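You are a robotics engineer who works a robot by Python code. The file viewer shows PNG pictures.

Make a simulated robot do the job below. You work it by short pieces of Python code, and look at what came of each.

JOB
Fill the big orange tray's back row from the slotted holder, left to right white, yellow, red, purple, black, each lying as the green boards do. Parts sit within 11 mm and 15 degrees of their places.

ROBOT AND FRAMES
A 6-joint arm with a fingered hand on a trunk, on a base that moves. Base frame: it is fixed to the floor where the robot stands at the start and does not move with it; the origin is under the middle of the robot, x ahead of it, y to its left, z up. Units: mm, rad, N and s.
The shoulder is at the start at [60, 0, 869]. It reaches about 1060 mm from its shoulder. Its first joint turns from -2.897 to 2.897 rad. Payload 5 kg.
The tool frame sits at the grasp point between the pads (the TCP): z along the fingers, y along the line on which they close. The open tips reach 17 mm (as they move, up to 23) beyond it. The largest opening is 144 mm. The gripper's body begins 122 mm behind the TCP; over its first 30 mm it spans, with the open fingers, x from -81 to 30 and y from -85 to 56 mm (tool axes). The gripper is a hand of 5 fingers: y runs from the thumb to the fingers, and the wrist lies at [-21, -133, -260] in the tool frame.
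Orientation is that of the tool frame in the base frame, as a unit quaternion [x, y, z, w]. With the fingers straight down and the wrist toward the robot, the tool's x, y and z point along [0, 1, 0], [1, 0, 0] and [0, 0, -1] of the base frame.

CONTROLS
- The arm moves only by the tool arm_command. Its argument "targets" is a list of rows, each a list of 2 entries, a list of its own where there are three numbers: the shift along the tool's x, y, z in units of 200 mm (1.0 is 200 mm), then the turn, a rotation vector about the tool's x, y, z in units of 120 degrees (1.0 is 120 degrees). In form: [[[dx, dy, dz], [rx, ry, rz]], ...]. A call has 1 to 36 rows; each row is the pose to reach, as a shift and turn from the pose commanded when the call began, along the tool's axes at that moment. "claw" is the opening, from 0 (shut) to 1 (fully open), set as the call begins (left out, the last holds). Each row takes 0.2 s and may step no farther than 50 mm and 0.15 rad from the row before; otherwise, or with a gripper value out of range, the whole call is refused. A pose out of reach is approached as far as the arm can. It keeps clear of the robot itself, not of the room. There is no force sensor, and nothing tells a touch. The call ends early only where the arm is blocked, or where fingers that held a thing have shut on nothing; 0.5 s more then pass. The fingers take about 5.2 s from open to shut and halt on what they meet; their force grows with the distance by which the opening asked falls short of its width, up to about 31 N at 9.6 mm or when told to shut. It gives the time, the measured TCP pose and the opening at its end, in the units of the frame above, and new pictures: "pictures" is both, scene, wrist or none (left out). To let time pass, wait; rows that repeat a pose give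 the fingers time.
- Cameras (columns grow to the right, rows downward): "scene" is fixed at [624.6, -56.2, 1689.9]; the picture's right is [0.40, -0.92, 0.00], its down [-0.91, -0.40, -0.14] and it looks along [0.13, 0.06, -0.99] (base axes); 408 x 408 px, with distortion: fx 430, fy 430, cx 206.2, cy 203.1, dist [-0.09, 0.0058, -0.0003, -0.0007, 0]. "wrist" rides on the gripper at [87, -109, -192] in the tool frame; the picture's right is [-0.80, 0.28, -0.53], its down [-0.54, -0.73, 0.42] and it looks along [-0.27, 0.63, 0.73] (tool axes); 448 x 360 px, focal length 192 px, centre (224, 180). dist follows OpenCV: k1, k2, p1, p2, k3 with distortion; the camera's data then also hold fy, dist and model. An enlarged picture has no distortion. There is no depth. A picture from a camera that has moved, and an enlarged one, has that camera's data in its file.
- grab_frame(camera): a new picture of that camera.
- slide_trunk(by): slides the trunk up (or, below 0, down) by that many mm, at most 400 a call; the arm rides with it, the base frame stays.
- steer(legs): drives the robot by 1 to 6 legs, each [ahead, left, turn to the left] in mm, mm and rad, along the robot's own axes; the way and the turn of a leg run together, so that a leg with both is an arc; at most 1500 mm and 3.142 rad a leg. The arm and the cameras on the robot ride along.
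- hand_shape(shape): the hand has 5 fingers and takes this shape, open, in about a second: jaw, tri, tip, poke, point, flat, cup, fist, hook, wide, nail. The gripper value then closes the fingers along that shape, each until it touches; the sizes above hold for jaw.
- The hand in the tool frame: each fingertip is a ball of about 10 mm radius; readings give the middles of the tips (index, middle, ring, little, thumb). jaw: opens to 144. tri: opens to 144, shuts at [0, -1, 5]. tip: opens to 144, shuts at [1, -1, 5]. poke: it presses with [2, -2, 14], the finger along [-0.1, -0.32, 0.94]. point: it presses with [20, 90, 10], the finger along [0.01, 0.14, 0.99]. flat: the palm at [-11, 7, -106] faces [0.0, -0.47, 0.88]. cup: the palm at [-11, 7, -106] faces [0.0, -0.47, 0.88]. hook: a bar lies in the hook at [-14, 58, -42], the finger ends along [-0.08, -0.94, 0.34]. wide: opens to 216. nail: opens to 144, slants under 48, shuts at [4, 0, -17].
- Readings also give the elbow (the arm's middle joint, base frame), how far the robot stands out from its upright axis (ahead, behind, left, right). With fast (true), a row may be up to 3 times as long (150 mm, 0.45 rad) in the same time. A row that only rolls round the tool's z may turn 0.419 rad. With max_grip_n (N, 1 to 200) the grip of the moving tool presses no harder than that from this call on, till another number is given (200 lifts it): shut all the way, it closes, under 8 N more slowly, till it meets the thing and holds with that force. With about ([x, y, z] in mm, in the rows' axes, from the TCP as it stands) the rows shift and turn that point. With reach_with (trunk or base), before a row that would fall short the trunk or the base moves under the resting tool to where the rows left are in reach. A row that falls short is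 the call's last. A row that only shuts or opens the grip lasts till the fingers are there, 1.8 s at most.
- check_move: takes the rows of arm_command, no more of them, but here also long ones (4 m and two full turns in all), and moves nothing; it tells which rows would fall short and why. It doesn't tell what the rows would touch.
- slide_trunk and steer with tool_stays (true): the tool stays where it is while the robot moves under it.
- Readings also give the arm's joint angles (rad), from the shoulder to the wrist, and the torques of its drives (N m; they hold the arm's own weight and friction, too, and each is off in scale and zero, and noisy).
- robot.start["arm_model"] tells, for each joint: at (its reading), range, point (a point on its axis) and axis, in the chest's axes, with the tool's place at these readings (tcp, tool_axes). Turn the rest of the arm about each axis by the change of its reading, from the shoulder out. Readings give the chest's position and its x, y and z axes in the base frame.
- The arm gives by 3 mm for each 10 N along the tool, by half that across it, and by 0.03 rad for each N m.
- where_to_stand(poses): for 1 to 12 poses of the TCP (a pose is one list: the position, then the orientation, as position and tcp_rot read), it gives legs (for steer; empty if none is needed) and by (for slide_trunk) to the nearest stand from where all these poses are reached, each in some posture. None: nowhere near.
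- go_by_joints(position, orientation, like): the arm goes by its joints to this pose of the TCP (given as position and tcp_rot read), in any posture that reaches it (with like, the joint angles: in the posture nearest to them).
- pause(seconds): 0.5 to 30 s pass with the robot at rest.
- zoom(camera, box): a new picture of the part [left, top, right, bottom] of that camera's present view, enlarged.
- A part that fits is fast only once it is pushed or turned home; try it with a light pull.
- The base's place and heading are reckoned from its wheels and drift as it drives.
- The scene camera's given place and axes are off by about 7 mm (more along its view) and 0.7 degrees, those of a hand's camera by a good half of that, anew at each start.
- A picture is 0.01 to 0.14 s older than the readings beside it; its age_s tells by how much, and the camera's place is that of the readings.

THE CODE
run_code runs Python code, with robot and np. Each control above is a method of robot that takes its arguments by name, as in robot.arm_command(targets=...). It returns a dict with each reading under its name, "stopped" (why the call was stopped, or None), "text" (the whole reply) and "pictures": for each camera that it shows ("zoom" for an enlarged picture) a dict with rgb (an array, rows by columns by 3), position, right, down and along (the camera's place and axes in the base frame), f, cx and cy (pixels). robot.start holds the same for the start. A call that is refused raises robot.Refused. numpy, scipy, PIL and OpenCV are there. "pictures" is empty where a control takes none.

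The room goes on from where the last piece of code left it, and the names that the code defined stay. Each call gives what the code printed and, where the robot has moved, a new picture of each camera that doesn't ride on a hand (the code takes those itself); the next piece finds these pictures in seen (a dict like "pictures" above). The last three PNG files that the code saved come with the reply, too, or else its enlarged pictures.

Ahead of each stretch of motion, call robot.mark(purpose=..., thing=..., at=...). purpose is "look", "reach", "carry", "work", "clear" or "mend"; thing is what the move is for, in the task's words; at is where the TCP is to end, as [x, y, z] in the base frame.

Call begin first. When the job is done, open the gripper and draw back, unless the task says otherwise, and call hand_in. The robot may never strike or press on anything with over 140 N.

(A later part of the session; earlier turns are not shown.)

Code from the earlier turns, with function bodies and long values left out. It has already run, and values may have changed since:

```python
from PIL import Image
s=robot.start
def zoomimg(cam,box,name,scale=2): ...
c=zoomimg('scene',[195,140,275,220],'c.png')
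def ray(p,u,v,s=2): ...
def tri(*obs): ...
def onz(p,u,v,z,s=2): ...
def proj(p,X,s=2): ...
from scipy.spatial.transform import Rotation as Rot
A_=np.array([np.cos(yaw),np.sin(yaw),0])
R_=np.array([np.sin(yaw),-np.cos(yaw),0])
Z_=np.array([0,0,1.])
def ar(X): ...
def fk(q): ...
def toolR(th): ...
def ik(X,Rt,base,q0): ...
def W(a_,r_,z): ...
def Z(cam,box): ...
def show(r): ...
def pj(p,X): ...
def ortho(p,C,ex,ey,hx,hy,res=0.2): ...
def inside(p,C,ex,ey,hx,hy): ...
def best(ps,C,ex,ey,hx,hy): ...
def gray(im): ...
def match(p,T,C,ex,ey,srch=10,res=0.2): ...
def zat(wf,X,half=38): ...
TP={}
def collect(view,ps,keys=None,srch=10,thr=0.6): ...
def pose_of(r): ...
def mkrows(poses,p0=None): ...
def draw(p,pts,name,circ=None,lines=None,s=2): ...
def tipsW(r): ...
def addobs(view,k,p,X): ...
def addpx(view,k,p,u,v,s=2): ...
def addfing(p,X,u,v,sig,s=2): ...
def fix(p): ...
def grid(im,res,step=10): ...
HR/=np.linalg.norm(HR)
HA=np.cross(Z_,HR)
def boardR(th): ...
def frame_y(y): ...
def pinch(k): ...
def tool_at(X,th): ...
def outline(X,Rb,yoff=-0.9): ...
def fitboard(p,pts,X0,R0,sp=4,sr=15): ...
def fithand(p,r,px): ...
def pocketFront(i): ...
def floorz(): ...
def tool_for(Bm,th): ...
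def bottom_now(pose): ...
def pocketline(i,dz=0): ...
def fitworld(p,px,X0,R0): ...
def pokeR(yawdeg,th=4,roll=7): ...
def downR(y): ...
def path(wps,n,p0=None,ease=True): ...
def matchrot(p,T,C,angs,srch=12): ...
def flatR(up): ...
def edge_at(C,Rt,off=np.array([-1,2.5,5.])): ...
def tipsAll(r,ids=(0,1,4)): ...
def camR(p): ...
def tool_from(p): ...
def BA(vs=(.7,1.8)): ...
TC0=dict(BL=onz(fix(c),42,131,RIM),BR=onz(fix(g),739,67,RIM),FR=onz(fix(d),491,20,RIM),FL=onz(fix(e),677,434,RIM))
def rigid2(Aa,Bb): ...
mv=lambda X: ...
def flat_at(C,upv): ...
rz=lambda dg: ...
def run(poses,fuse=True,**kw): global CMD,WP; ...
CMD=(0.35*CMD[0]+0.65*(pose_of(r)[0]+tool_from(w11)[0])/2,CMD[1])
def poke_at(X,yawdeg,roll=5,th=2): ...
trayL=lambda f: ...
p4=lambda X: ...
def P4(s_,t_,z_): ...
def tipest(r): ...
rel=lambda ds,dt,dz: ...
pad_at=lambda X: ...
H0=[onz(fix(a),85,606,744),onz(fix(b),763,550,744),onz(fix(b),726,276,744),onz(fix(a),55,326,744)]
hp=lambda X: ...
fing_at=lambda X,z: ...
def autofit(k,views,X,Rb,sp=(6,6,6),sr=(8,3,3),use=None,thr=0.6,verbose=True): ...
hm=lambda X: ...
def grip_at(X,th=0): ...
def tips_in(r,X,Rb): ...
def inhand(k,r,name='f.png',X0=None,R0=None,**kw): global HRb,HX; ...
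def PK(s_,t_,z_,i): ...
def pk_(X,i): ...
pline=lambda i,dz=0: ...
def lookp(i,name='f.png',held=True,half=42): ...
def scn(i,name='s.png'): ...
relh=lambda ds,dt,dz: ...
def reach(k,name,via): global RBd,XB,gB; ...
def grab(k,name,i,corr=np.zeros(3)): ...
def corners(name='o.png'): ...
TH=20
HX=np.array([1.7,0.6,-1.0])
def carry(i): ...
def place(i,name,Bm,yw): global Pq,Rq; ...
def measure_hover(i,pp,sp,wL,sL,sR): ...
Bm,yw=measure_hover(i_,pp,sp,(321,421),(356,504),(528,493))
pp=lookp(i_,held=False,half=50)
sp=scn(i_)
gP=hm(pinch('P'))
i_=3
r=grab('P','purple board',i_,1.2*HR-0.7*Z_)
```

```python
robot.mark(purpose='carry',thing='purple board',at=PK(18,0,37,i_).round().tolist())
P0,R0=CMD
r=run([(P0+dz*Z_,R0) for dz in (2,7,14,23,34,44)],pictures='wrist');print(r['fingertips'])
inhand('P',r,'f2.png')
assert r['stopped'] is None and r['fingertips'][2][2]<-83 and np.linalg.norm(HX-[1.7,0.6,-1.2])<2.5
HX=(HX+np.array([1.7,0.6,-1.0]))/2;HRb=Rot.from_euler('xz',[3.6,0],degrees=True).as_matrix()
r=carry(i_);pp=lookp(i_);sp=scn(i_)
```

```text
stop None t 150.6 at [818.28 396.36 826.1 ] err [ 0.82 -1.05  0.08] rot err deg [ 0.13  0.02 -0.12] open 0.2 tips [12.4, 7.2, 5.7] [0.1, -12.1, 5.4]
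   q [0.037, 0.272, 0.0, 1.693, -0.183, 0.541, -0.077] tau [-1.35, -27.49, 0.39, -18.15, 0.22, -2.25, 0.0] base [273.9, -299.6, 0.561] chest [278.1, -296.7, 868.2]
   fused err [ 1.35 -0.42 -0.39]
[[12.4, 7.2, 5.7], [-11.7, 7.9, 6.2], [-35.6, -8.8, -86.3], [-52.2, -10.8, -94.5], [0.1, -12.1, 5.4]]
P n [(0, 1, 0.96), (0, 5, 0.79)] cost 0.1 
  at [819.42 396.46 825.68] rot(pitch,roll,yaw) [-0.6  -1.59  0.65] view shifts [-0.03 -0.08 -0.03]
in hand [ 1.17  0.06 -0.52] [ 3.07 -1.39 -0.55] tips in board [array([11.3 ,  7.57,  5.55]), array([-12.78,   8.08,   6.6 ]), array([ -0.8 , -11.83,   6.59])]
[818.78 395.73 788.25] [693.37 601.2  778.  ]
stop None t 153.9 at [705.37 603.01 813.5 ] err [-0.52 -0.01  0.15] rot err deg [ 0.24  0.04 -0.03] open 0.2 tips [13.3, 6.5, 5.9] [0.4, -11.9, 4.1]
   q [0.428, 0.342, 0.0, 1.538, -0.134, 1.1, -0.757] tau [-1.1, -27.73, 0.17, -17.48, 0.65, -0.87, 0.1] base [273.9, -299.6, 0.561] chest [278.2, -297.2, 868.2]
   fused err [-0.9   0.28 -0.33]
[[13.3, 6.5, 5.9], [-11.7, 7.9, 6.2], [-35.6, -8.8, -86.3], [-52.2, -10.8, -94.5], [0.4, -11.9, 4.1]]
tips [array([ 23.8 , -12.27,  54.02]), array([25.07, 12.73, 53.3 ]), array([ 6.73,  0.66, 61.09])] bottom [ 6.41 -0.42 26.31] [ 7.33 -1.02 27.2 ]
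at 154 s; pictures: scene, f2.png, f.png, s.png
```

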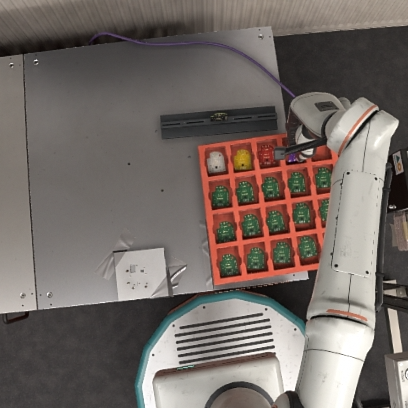

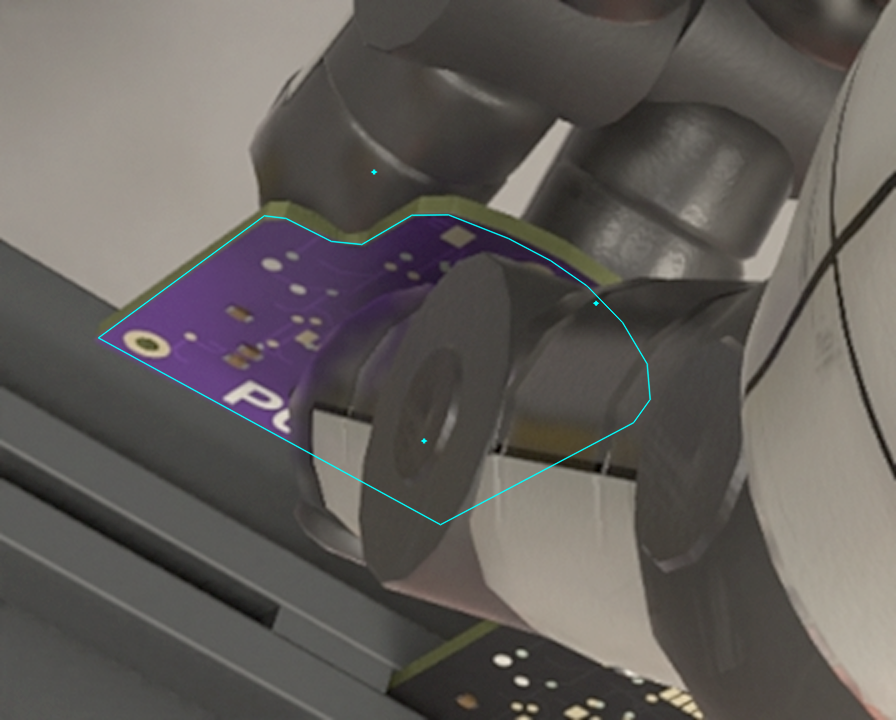

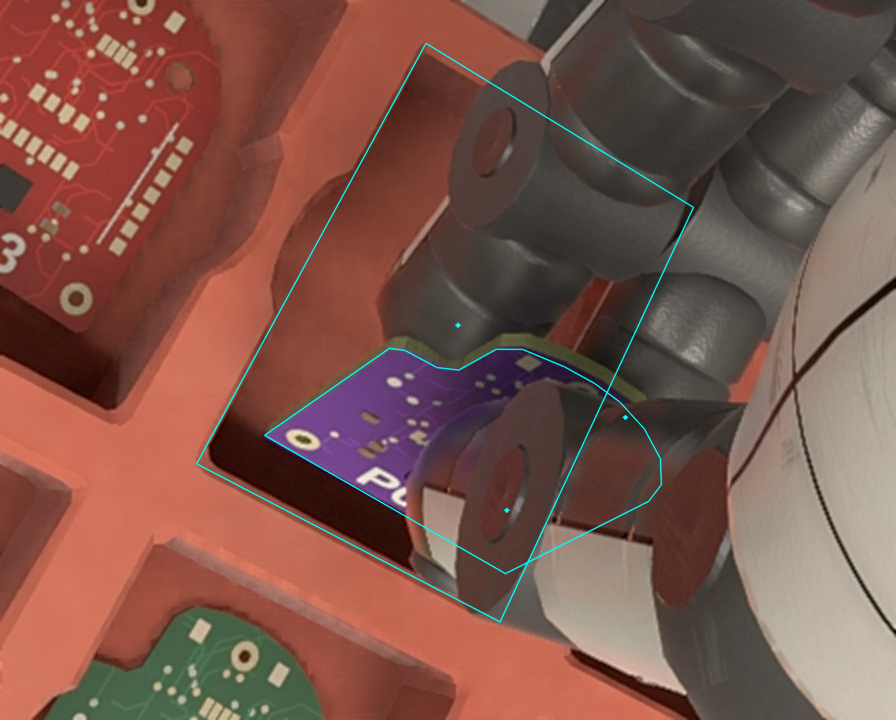

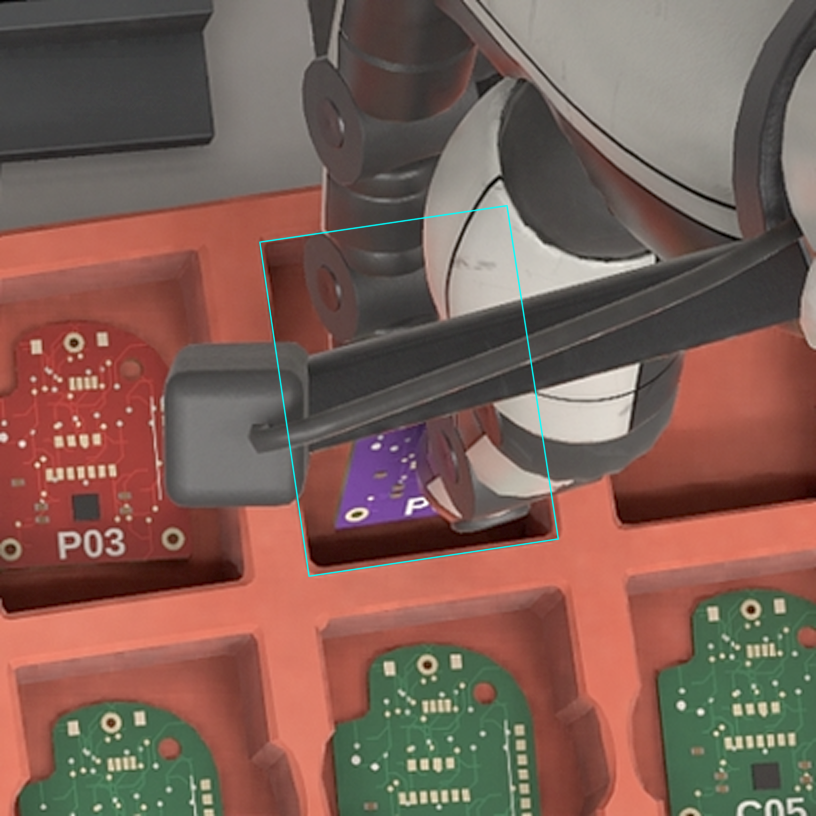

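```python
Bm,yw=measure_hover(i_,pp,sp,(302,439),(356,514),(524,497))
r=place(i_,'purple board',Bm,yw)
pp=lookp(i_,held=False,half=50);sp=scn(i_)
```

```text
ringL [  7.62 -15.52  30.49] [  6.85 -15.78  30.49] len 31.258855556939103 yaw -0.9233332659073 bottom [ 6.65  0.02 26.51]
stop None t 155.8 at [706.95 602.93 787.4 ] err [ 1.75  0.9  -0.73] rot err deg [-0.04 -0.1   0.06] open 0.2 tips [13.3, 6.5, 5.9] [0.4, -11.9, 4.1]
   q [0.428, 0.354, 0.0, 1.583, -0.098, 1.023, -0.757] tau [-0.97, -29.11, 0.43, -16.25, 0.62, -0.99, 0.12] base [273.9, -299.6, 0.561] chest [278.2, -297.2, 868.2]
   fused err [ 1.04  1.02 -0.05]
stop None t 158.8 at [733.64 604.15 813.  ] err [0.46 1.24 0.87] rot err deg [-0.14 -0.04  0.06] open 20.4 tips [12.0, 19.3, 5.3] [1.6, -22.3, 4.4]
   q [0.41, 0.41, 0.0, 1.443, -0.145, 1.117, -0.75] tau [-0.87, -29.06, 0.23, -16.52, 0.5, -0.79, -0.02] base [273.9, -299.6, 0.561] chest [278.2, -297.1, 868.2]
   fused err [0.58 0.68 1.  ]
[[12.0, 19.3, 5.3], [-12.4, 20.0, 5.7], [-35.0, -9.3, -79.7], [-52.2, -11.8, -88.0], [1.6, -22.3, 4.4]]
tips [array([ 65.42, -12.63,  51.71]), array([66.27, 11.76, 51.17]), array([25.89, -1.78, 64.32])] bottom [35.98 -1.67 26.89] [35.84 -0.58 26.62]
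at 159 s; pictures: scene, f.png, s.png
```

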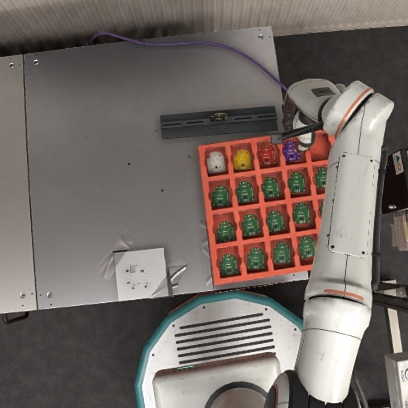

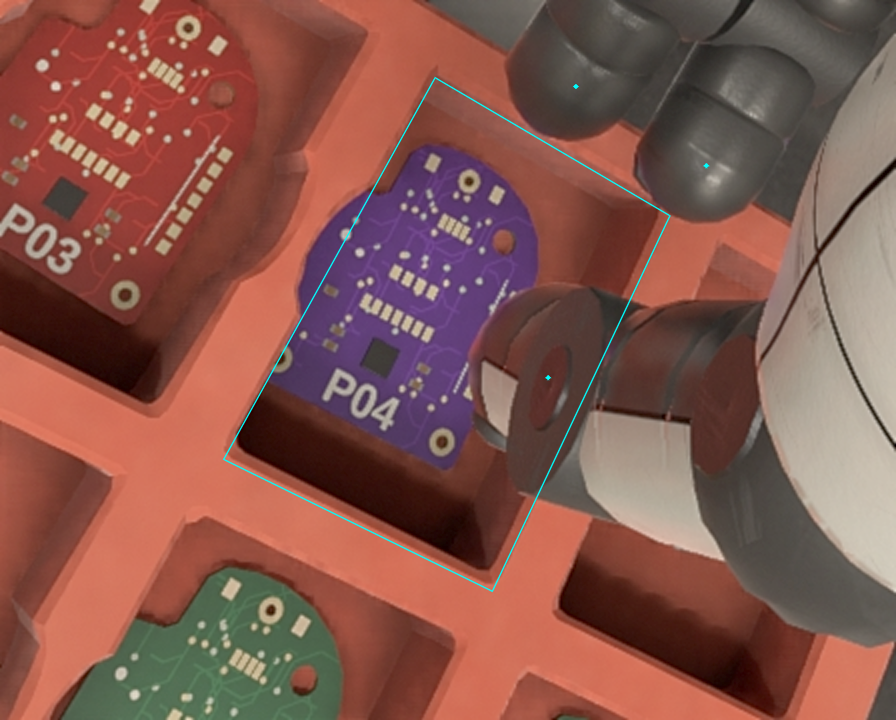

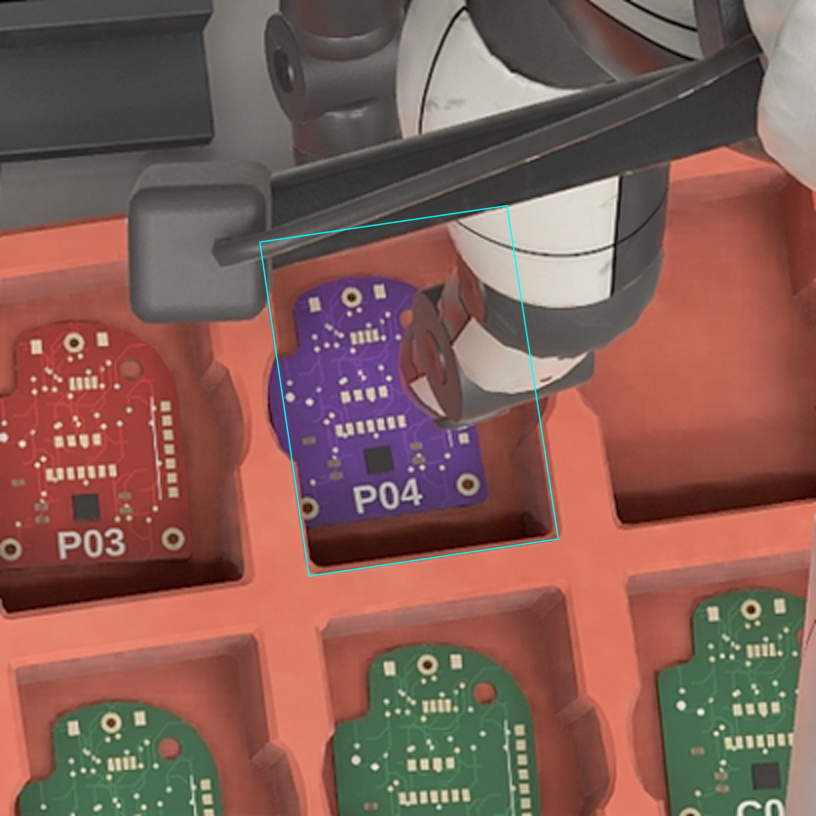

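```python
gK=hm(pinch('K'))
r=reach('K','black board',[grip_at(gK-48*HA+60*HR+42*Z_,11)])
```

```text
[814.45 450.4  783.45]
stop None t 162.3 at [813.18 450.82 782.  ] err [-0.93 -1.06 -0.83] rot err deg [ 0.4   0.26 -0.22] open 27.6 tips [11.9, 24.2, 5.6] [-0.3, -26.2, 3.7]
   q [0.14, 0.316, 0.0, 1.744, 0.024, 0.442, -0.295] tau [-0.92, -28.59, 0.3, -16.89, 0.35, -2.08, 0.14] base [273.9, -299.6, 0.561] chest [278.1, -296.8, 868.2]
   fused err [-0.99 -0.72 -0.95]
[[11.9, 24.2, 5.6], [-11.7, 23.6, 6.3], [-35.0, -9.3, -79.7], [-52.2, -11.8, -88.0], [-0.3, -26.2, 3.7]]
K n [(0, 0, 0.95), (0, 1, 0.95), (0, 2, 0.96), (0, 3, 0.96), (0, 4, 0.96), (0, 5, 0.93)] cost 0.7 
  at [816.64 450.46 783.46] rot(pitch,roll,yaw) [5.76 0.05 1.48] view shifts [0.04 0.03 0.12]
tips in board [array([10.82, 21.37,  3.75]), array([-12.78,  21.04,   4.61]), array([ -1.67, -28.62,   9.83])]
slot point in tool [ 1.23  0.53 -1.84]
at 162 s; pictures: scene, f.png
```

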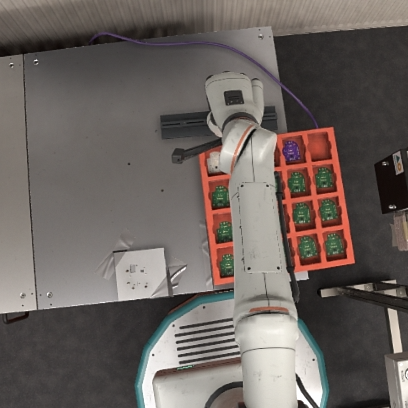

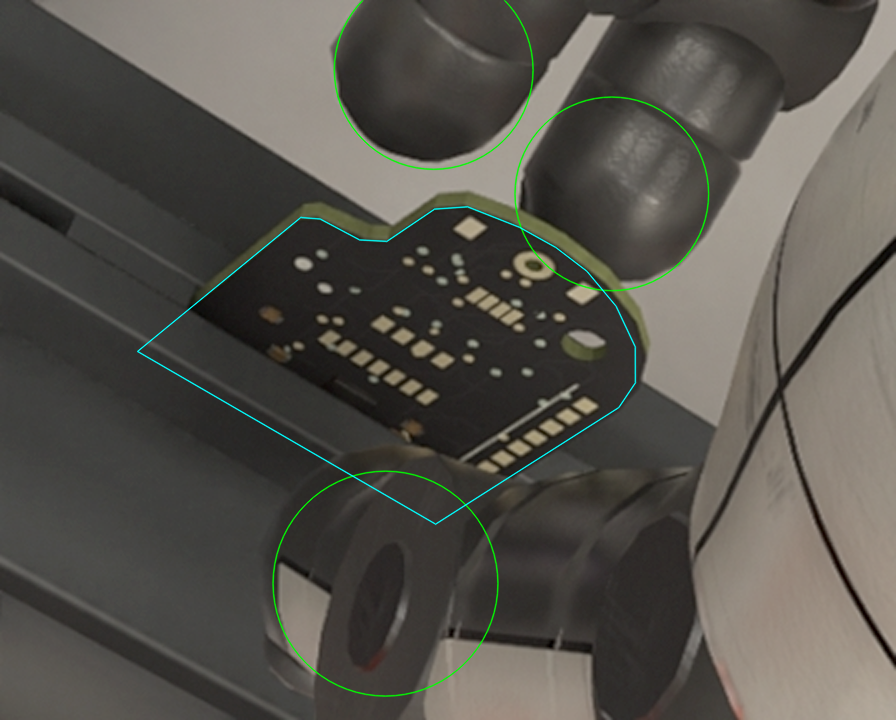

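```python
i_=4
r=run([(CMD[0]+0.5*Z_+0.3*HR,CMD[1])]*7,claw=0,max_grip_n=3);print(r['fingertips'])
assert r['stopped'] is None and r['opening']<2
robot.mark(purpose='carry',thing='black board',at=PK(18,0,37,i_).round().tolist())
P0,R0=CMD
r=run([(P0+dz*Z_,R0) for dz in (2,7,14,23,34,44)],pictures='wrist');print(r['fingertips'])
inhand('K',r,'f2.png')
assert r['stopped'] is None and r['fingertips'][2][2]<-83 and np.linalg.norm(HX-[1.7,0.6,-1.2])<2.5
HX=(HX+np.array([1.7,0.6,-1.0]))/2;HRb=Rot.from_euler('xz',[3.6,0],degrees=True).as_matrix()
r=carry(i_);pp=lookp(i_);sp=scn(i_)
```

```text
stop None t 164.7 at [814.51 449.41 783.1 ] err [ 1.06 -2.3   0.39] rot err deg [ 0.4   0.26 -0.22] open 0.0 tips [11.9, 7.1, 6.0] [-0.1, -13.5, 3.7]
   q [0.14, 0.314, 0.0, 1.744, 0.021, 0.445, -0.293] tau [-1.16, -27.88, 0.24, -16.63, 0.28, -1.99, 0.02] base [273.9, -299.6, 0.561] chest [278.1, -296.8, 868.2]
   fused err [ 0.63 -1.58  0.69]
[[11.9, 7.1, 6.0], [-13.3, 7.0, 5.9], [-35.1, -9.5, -85.9], [-52.0, -9.7, -94.2], [-0.1, -13.5, 3.7]]
stop None t 166.3 at [812.85 450.97 826.7 ] err [-1.01  0.28 -0.46] rot err deg [ 0.44  0.1  -0.22] open 0.0 tips [12.3, 6.3, 6.1] [-0.1, -13.5, 3.7]
   q [0.141, 0.272, 0.0, 1.686, -0.031, 0.559, -0.298] tau [-0.27, -27.94, 0.04, -17.67, 0.4, -2.06, 0.01] base [273.9, -299.6, 0.561] chest [278.1, -296.8, 868.2]
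   fused err [-0.31  0.68  0.06]
[[12.3, 6.3, 6.1], [-13.3, 7.0, 5.9], [-35.1, -9.5, -85.9], [-52.0, -9.7, -94.2], [-0.1, -13.5, 3.7]]
K n [(0, 1, 0.94), (0, 5, 0.89)] cost 0.5 
  at [813.51 451.18 828.  ] rot(pitch,roll,yaw) [ 0.28 -0.44 -0.68] view shifts [-0.15 -0.25 -0.1 ]
in hand [ 0.53 -0.75 -0.31] [ 3.62 -0.35 -1.81] tips in board [array([11.57,  7.8 ,  5.87]), array([-14.04,   7.69,   5.8 ]), array([ -0.21, -12.49,   4.81])]
[813.69 450.01 789.55] [692.98 659.24 778.  ]
stop None t 169.6 at [707.52 661.33 812.7 ] err [ 1.59  0.57 -0.64] rot err deg [-0.1   0.09 -0.14] open 0.0 tips [12.3, 6.3, 6.1] [-0.1, -13.5, 3.7]
   q [0.52, 0.415, 0.0, 1.438, -0.112, 1.145, -0.876] tau [-1.42, -30.39, 0.65, -16.81, 0.7, -0.71, 0.07] base [273.9, -299.6, 0.561] chest [277.8, -297.7, 867.5]
   fused err [ 0.44  0.17 -1.21]
[[12.3, 6.3, 6.1], [-13.3, 7.0, 5.9], [-35.1, -9.5, -85.9], [-52.0, -9.7, -94.2], [-0.1, -13.5, 3.7]]
tips [array([ 24.57, -12.43,  53.  ]), array([25.36, 13.16, 52.85]), array([ 6.29,  0.06, 60.84])] bottom [ 7.27 -1.36 25.24] [ 9.66 -0.54 26.34]
at 170 s; pictures: scene, f2.png, f.png, s.png
```

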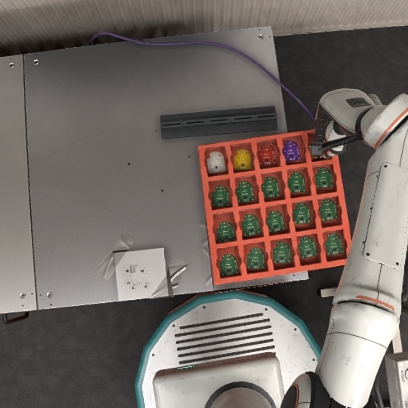

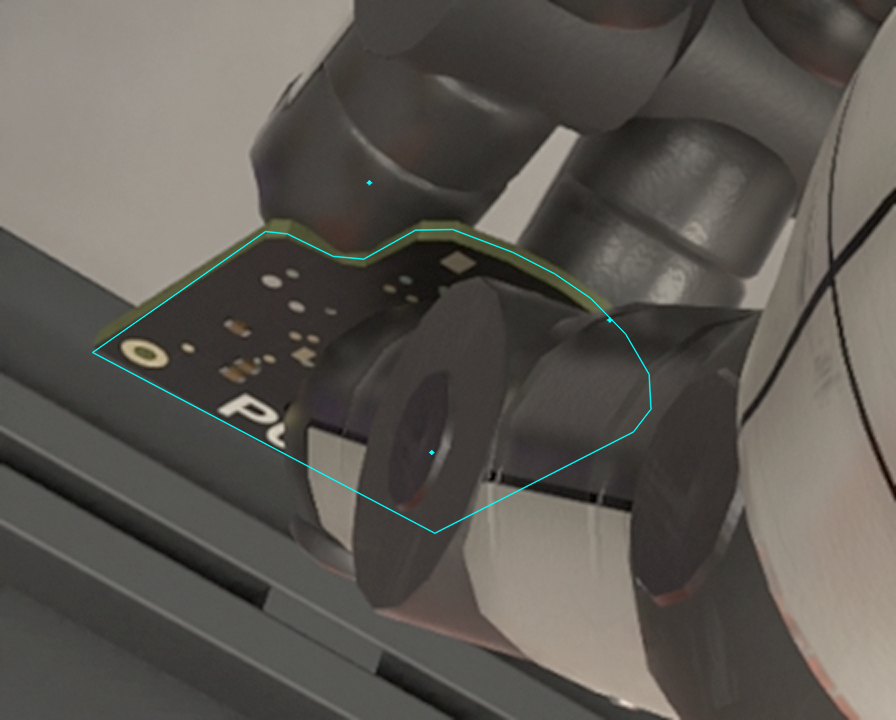

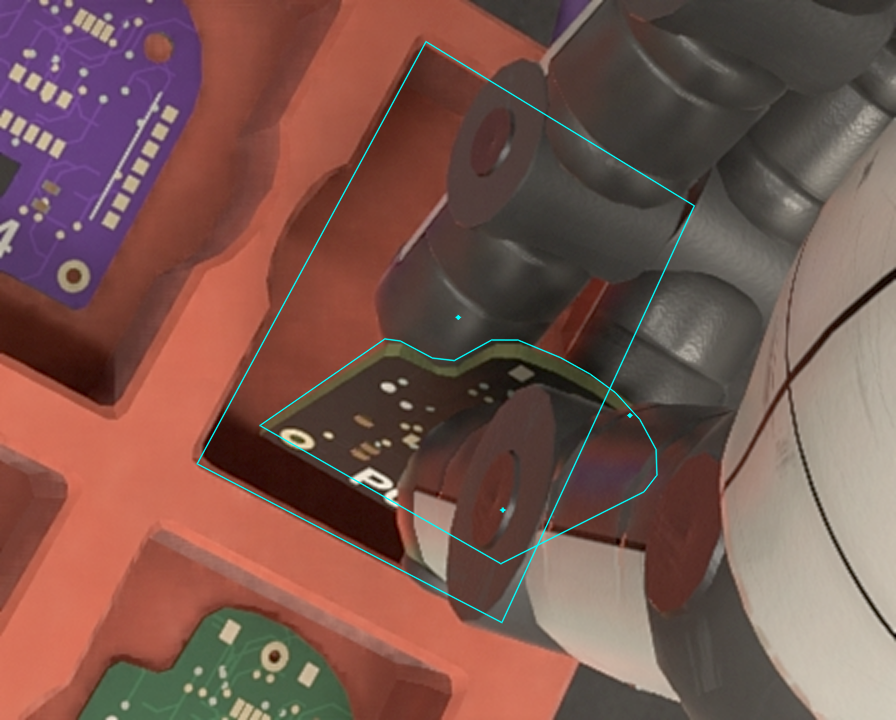

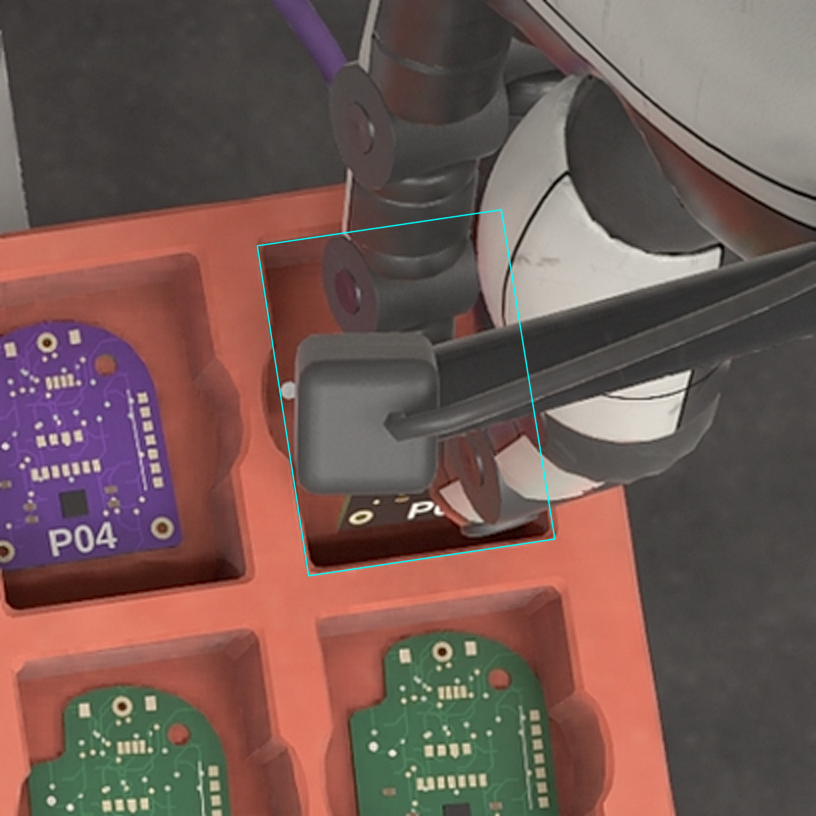

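```python
Bm,yw=measure_hover(i_,pp,sp,(297,438),(361,517),(526,499))
r=place(i_,'black board',Bm-0.8*Z_-0.4*HR,yw)
pp=lookp(i_,held=False,half=50);sp=scn(i_)
```

```text
ringL [  7.09 -14.9   29.91] [  6.63 -16.35  29.91] len 31.124777519175524 yaw -0.46737750024528957 bottom [ 6.33  0.23 25.94]
stop None t 171.1 at [707.38 661.36 788.2 ] err [ 0.96  1.39 -0.72] rot err deg [-0.01  0.14  0.28] open 0.0 tips [12.3, 6.3, 6.1] [-0.1, -13.5, 3.7]
   q [0.52, 0.429, 0.0, 1.475, -0.087, 1.084, -0.867] tau [-1.23, -30.69, 0.29, -16.29, 0.9, -0.85, 0.1] base [273.9, -299.6, 0.561] chest [277.8, -297.6, 867.5]
   fused err [ 0.09  1.13 -0.17]
stop None t 174.1 at [734.53 660.88 815.3 ] err [0.13 0.03 2.38] rot err deg [ 0.02 -0.07 -0.1 ] open 19.2 tips [12.5, 20.6, 6.7] [-0.2, -21.1, 3.8]
   q [0.497, 0.487, 0.0, 1.325, -0.138, 1.189, -0.864] tau [-0.27, -31.32, 0.36, -16.92, 0.78, -0.73, 0.01] base [273.9, -299.6, 0.561] chest [277.8, -297.6, 867.5]
   fused err [-0.  -0.   2.6]
[[12.5, 20.6, 6.7], [-12.5, 20.1, 6.0], [-35.8, -9.6, -79.5], [-51.0, -11.4, -88.3], [-0.2, -21.1, 3.8]]
tips [array([ 67.04, -13.46,  52.52]), array([67.07, 11.55, 53.31]), array([28.  , -0.25, 67.03])] bottom [36.35 -1.71 29.38] [36.57 -1.66 28.96]
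at 174 s; pictures: scene, f.png, s.png
```

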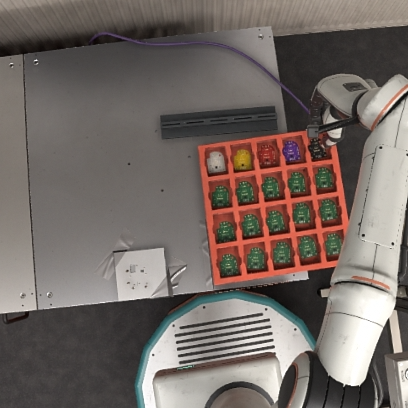

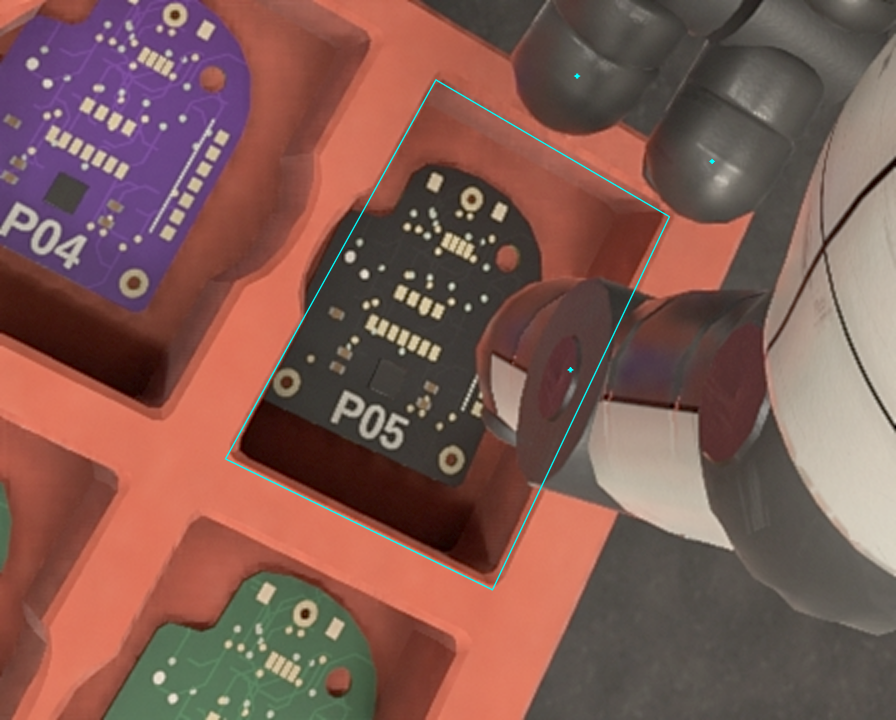

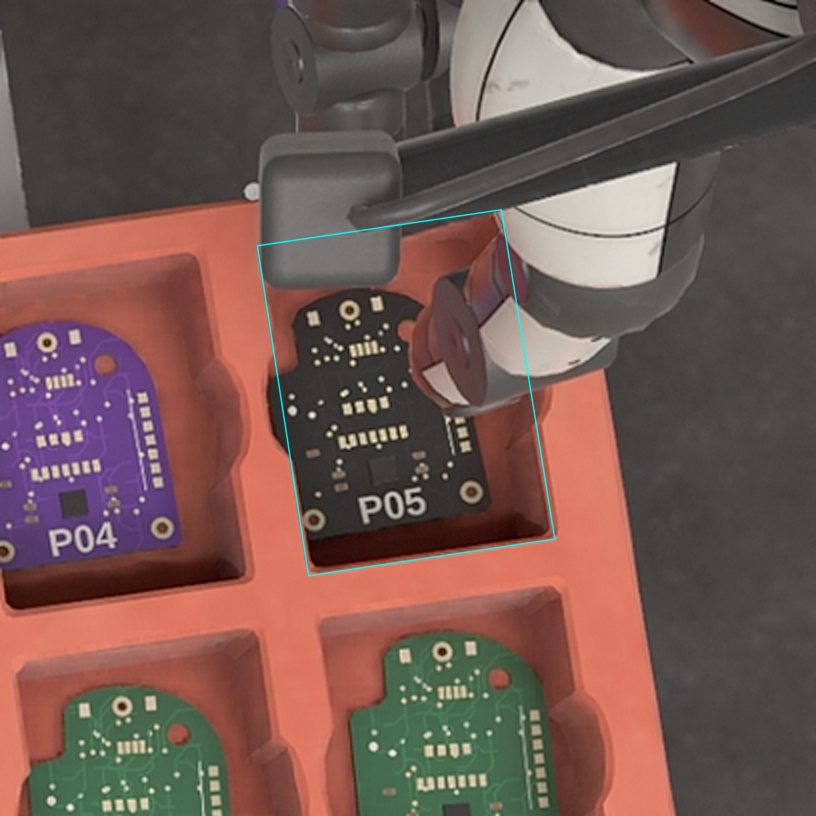

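```python
Tc=np.mean(list(TC0.values()),0);Bk=(TC0['BL']+TC0['BR'])/2;Bk=Bk+((Tc-Bk)@HR)*HR;print(ar(Tc),ar(Bk))
FT=np.array([0,20.3,6.3]);Rh=rz(1.5)@boardR(16)
end=fing_at(Bk+8.5*HA,767.5)
for nm,t in (('thumb',[-.2,-21.1,3.8]),('dip',[0,37,-8])): print(nm,ar(fing_at(Bk+32*HA,767.5)[0]+Rh@t),ar(end[0]+Rh@t))
robot.mark(purpose='mend',thing='big orange tray',at=end[0].round().tolist())
ps=path([fing_at(Bk+29*HA+25*HR,803),fing_at(Bk+34*HA,785),fing_at(Bk+31*HA,767.5)],13)
ps+=path([end],7,p0=ps[-1],ease=False)
r=run(ps,pictures='wrist');print([ar(t) for t in tipsAll(r)])
corners()
```

```text
[589.2  541.73 771.1 ] [741.75 546.53 771.1 ]
thumb [734.63 547.53 781.31] [711.14 546.79 781.31]
dip [793.73 547.64 776.64] [770.24 546.9  776.64]
stop None t 178.6 at [732.59 549.21 778.5 ] err [ 0.12  2.51 -0.65] rot err deg [ 0.16 -0.15 -0.11] open 20.1 tips [13.0, 20.8, 5.2] [-0.2, -21.1, 3.8]
   q [0.323, 0.377, 0.0, 1.578, -0.117, 0.983, -0.646] tau [-1.46, -28.95, 0.32, -15.91, 0.52, -0.44, 0.01] base [273.9, -299.6, 0.561] chest [277.8, -297.3, 867.5]
   fused err [-0.46  1.89 -0.41]
[array([751.16, 536.28, 767.69]), array([752.37, 560.38, 768.2 ]), array([711.27, 549.35, 780.72])]
at 179 s; pictures: scene, o.png
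```

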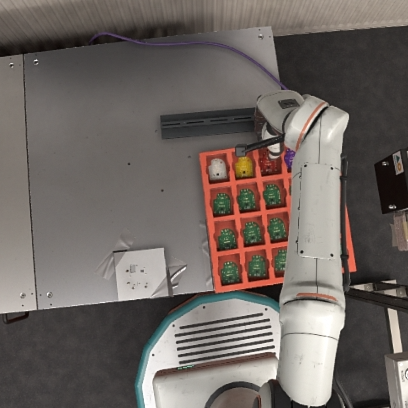

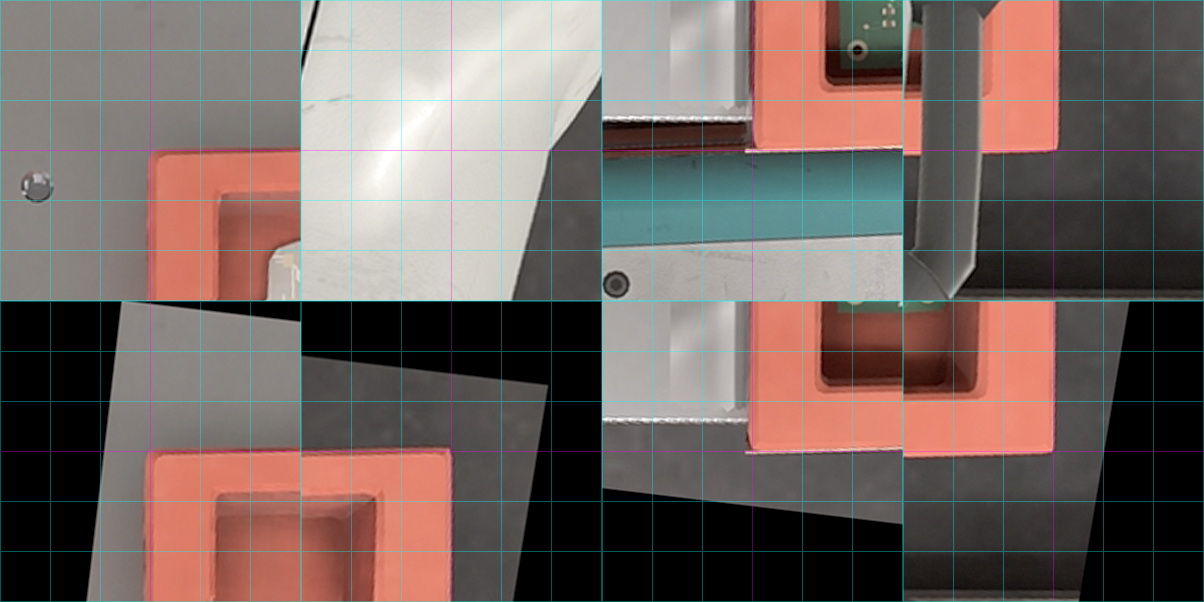

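```python
P0,R0=CMD
fin=(W(660,240,960),boardR(0))
robot.mark(purpose='clear',thing='big orange tray',at=fin[0].round().tolist())
r=run(path([(P0+6*HA+3*Z_,R0),(P0+9*HA+25*Z_,R0),(P0+95*Z_-10*HR,boardR(9))],7))
assert r['stopped'] is None and r['position'][2]>865
r=run(path([(CMD[0]+45*Z_-50*HR-10*HA,boardR(3)),fin],16),claw=1.0,pictures='wrist')
draw(fix(Z('scene',[150,85,370,305])),[],'s.png',None,[trayL(lambda X:X),H0+H0[:1]])
SH=0.3*HA+0.7*HR;sc0=fix(s['pictures']['scene']);rows=[]
Tr=ortho(fix(c),onz(fix(c),469,665,752.8),HR,-HA,2.6,2.6)
for j in range(4):
    row=[]
    for i in range(5):
        C=PK(32.25-73.9*j,0,1.8,i);u,v=pj(sc0,C);p=fix(Z('scene',[u-34,v-34,u+34,v+34]))
        row.append(ortho(p,C,HR,-HA,29,37,0.25))
        bm=(None,0,0)
        for an in range(-14,15,2):
            X,sc=match(p,TP['C2'],C,rz(an)@R_,-rz(an)@A_,13)
            if sc>bm[1]: bm=(X,sc,an)
        d_=bm[0]+rz(bm[2])@(1.9*HA+0.7*HR)-C;print('PCBA'[j],i+1,'offset',round(d_@HA,1),round(d_@HR,1),'yaw',bm[2]+1,'score',round(bm[1],2))
    rows.append(np.hstack(row))
Image.fromarray(np.vstack(rows)).save('o.png')
```

```text
stop None t 180.4 at [733.95 538.2  871.9 ] err [ 1.46  0.26 -1.99] rot err deg [0.01 0.22 0.17] open 20.7 tips [13.7, 19.6, 5.5] [0.2, -22.8, 3.4]
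   q [0.321, 0.222, 0.0, 1.576, -0.105, 1.028, -0.628] tau [-0.83, -26.73, 0.02, -17.67, 0.61, -1.25, -0.01] base [273.9, -299.6, 0.561] chest [277.5, -297.4, 867.5]
   fused err [ 0.41  0.22 -1.51]
stop None t 184.2 at [659.55 239.51 961.7 ] err [-0.45 -0.49  1.7 ] rot err deg [ 0.51 -0.03 -0.04] open 137.3 tips [11.7, 78.8, 4.9] [-0.1, -83.4, 3.0]
   q [-0.335, -0.112, 0.0, 1.78, -0.565, 1.04, 0.211] tau [-0.43, -18.31, 0.24, -18.07, -0.64, -2.17, 0.06] base [273.9, -299.6, 0.561] chest [277.0, -296.2, 868.3]
   fused err [-0.49 -0.35  1.69]
P 1 offset 11.0 -13.1 yaw 15 score 0.21
P 2 offset -1.1 1.8 yaw -3 score 0.58
P 3 offset 2.2 -0.5 yaw -3 score 0.97
P 4 offset 2.9 -2.8 yaw 1 score 0.98
P 5 offset 0.8 -1.2 yaw 3 score 0.96
C 1 offset -1.7 0.5 yaw -7 score 0.97
C 2 offset 0.2 -3.1 yaw -1 score 0.96
C 3 offset 2.0 -3.3 yaw -1 score 0.97
C 4 offset 4.3 -1.0 yaw -5 score 0.97
C 5 offset 6.0 3.7 yaw -3 score 0.96
B 1 offset -7.9 1.3 yaw 1 score 0.97
B 2 offset -0.3 -0.6 yaw 5 score 0.96
B 3 offset -0.4 -3.4 yaw 5 score 0.97
B 4 offset 8.1 -0.7 yaw -3 score 0.97
B 5 offset 7.0 2.1 yaw 3 score 0.97
A 1 offset -5.5 -1.6 yaw 1 score 0.96
A 2 offset -0.5 1.3 yaw -7 score 0.98
A 3 offset 3.3 1.6 yaw -7 score 0.97
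A 4 offset 6.9 0.9 yaw 7 score 0.96
A 5 offset 4.1 2.6 yaw 1 score 0.96
at 193 s; pictures: scene, s.png, o.png
```

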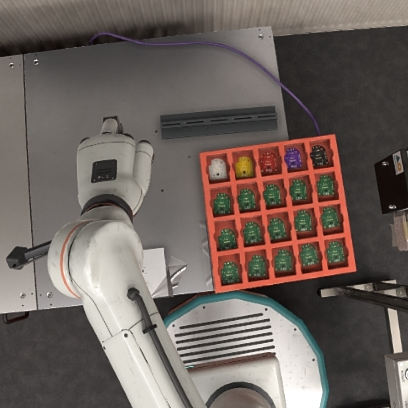

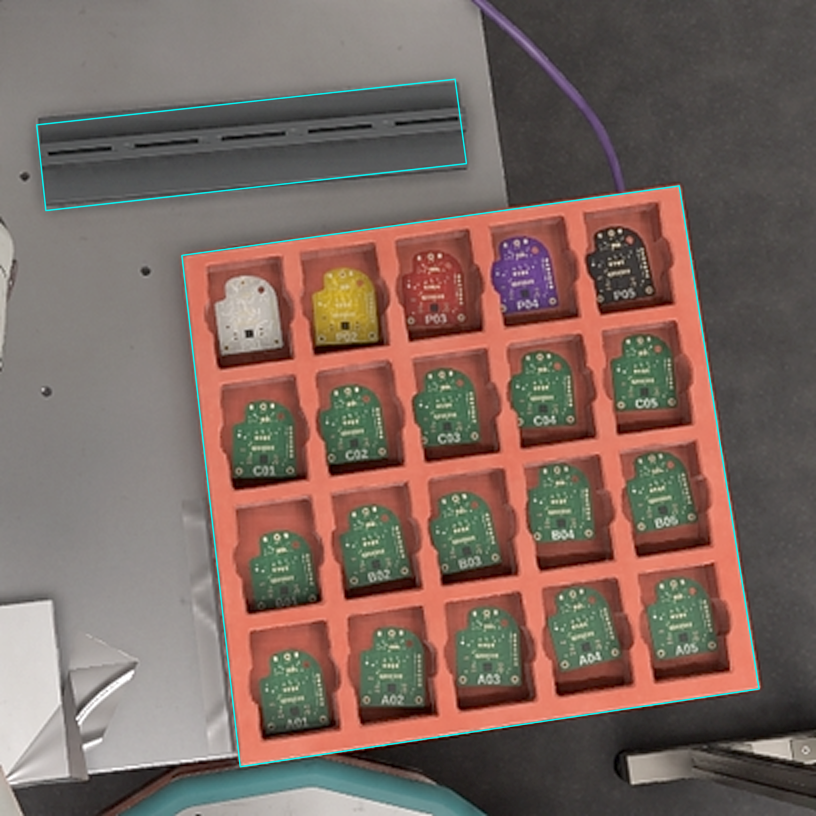

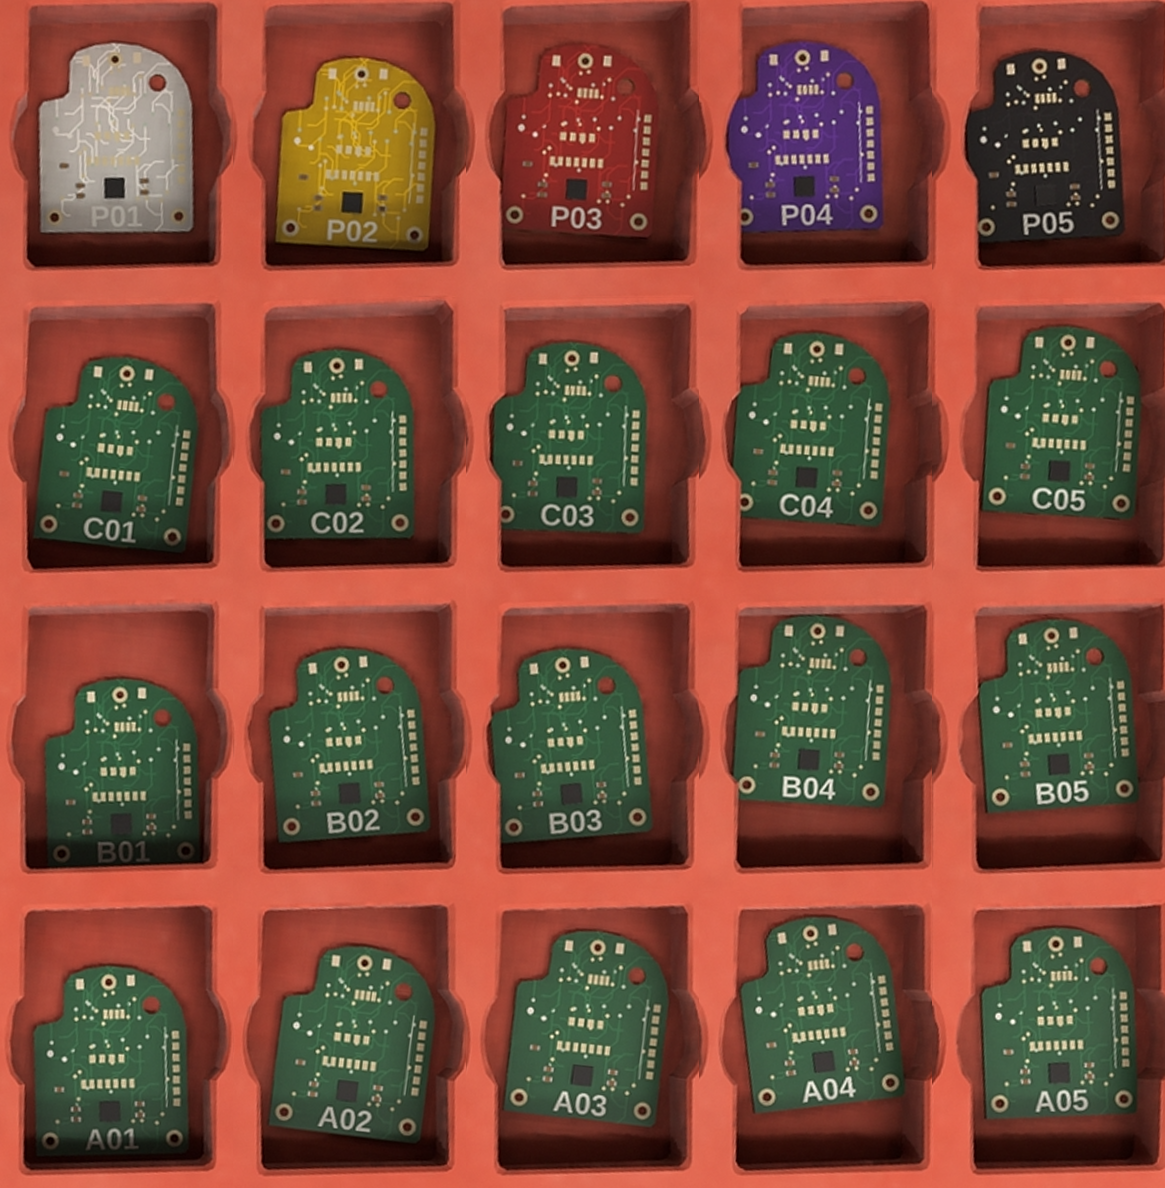

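Request:
hand_in()

```text
Handed in.
```

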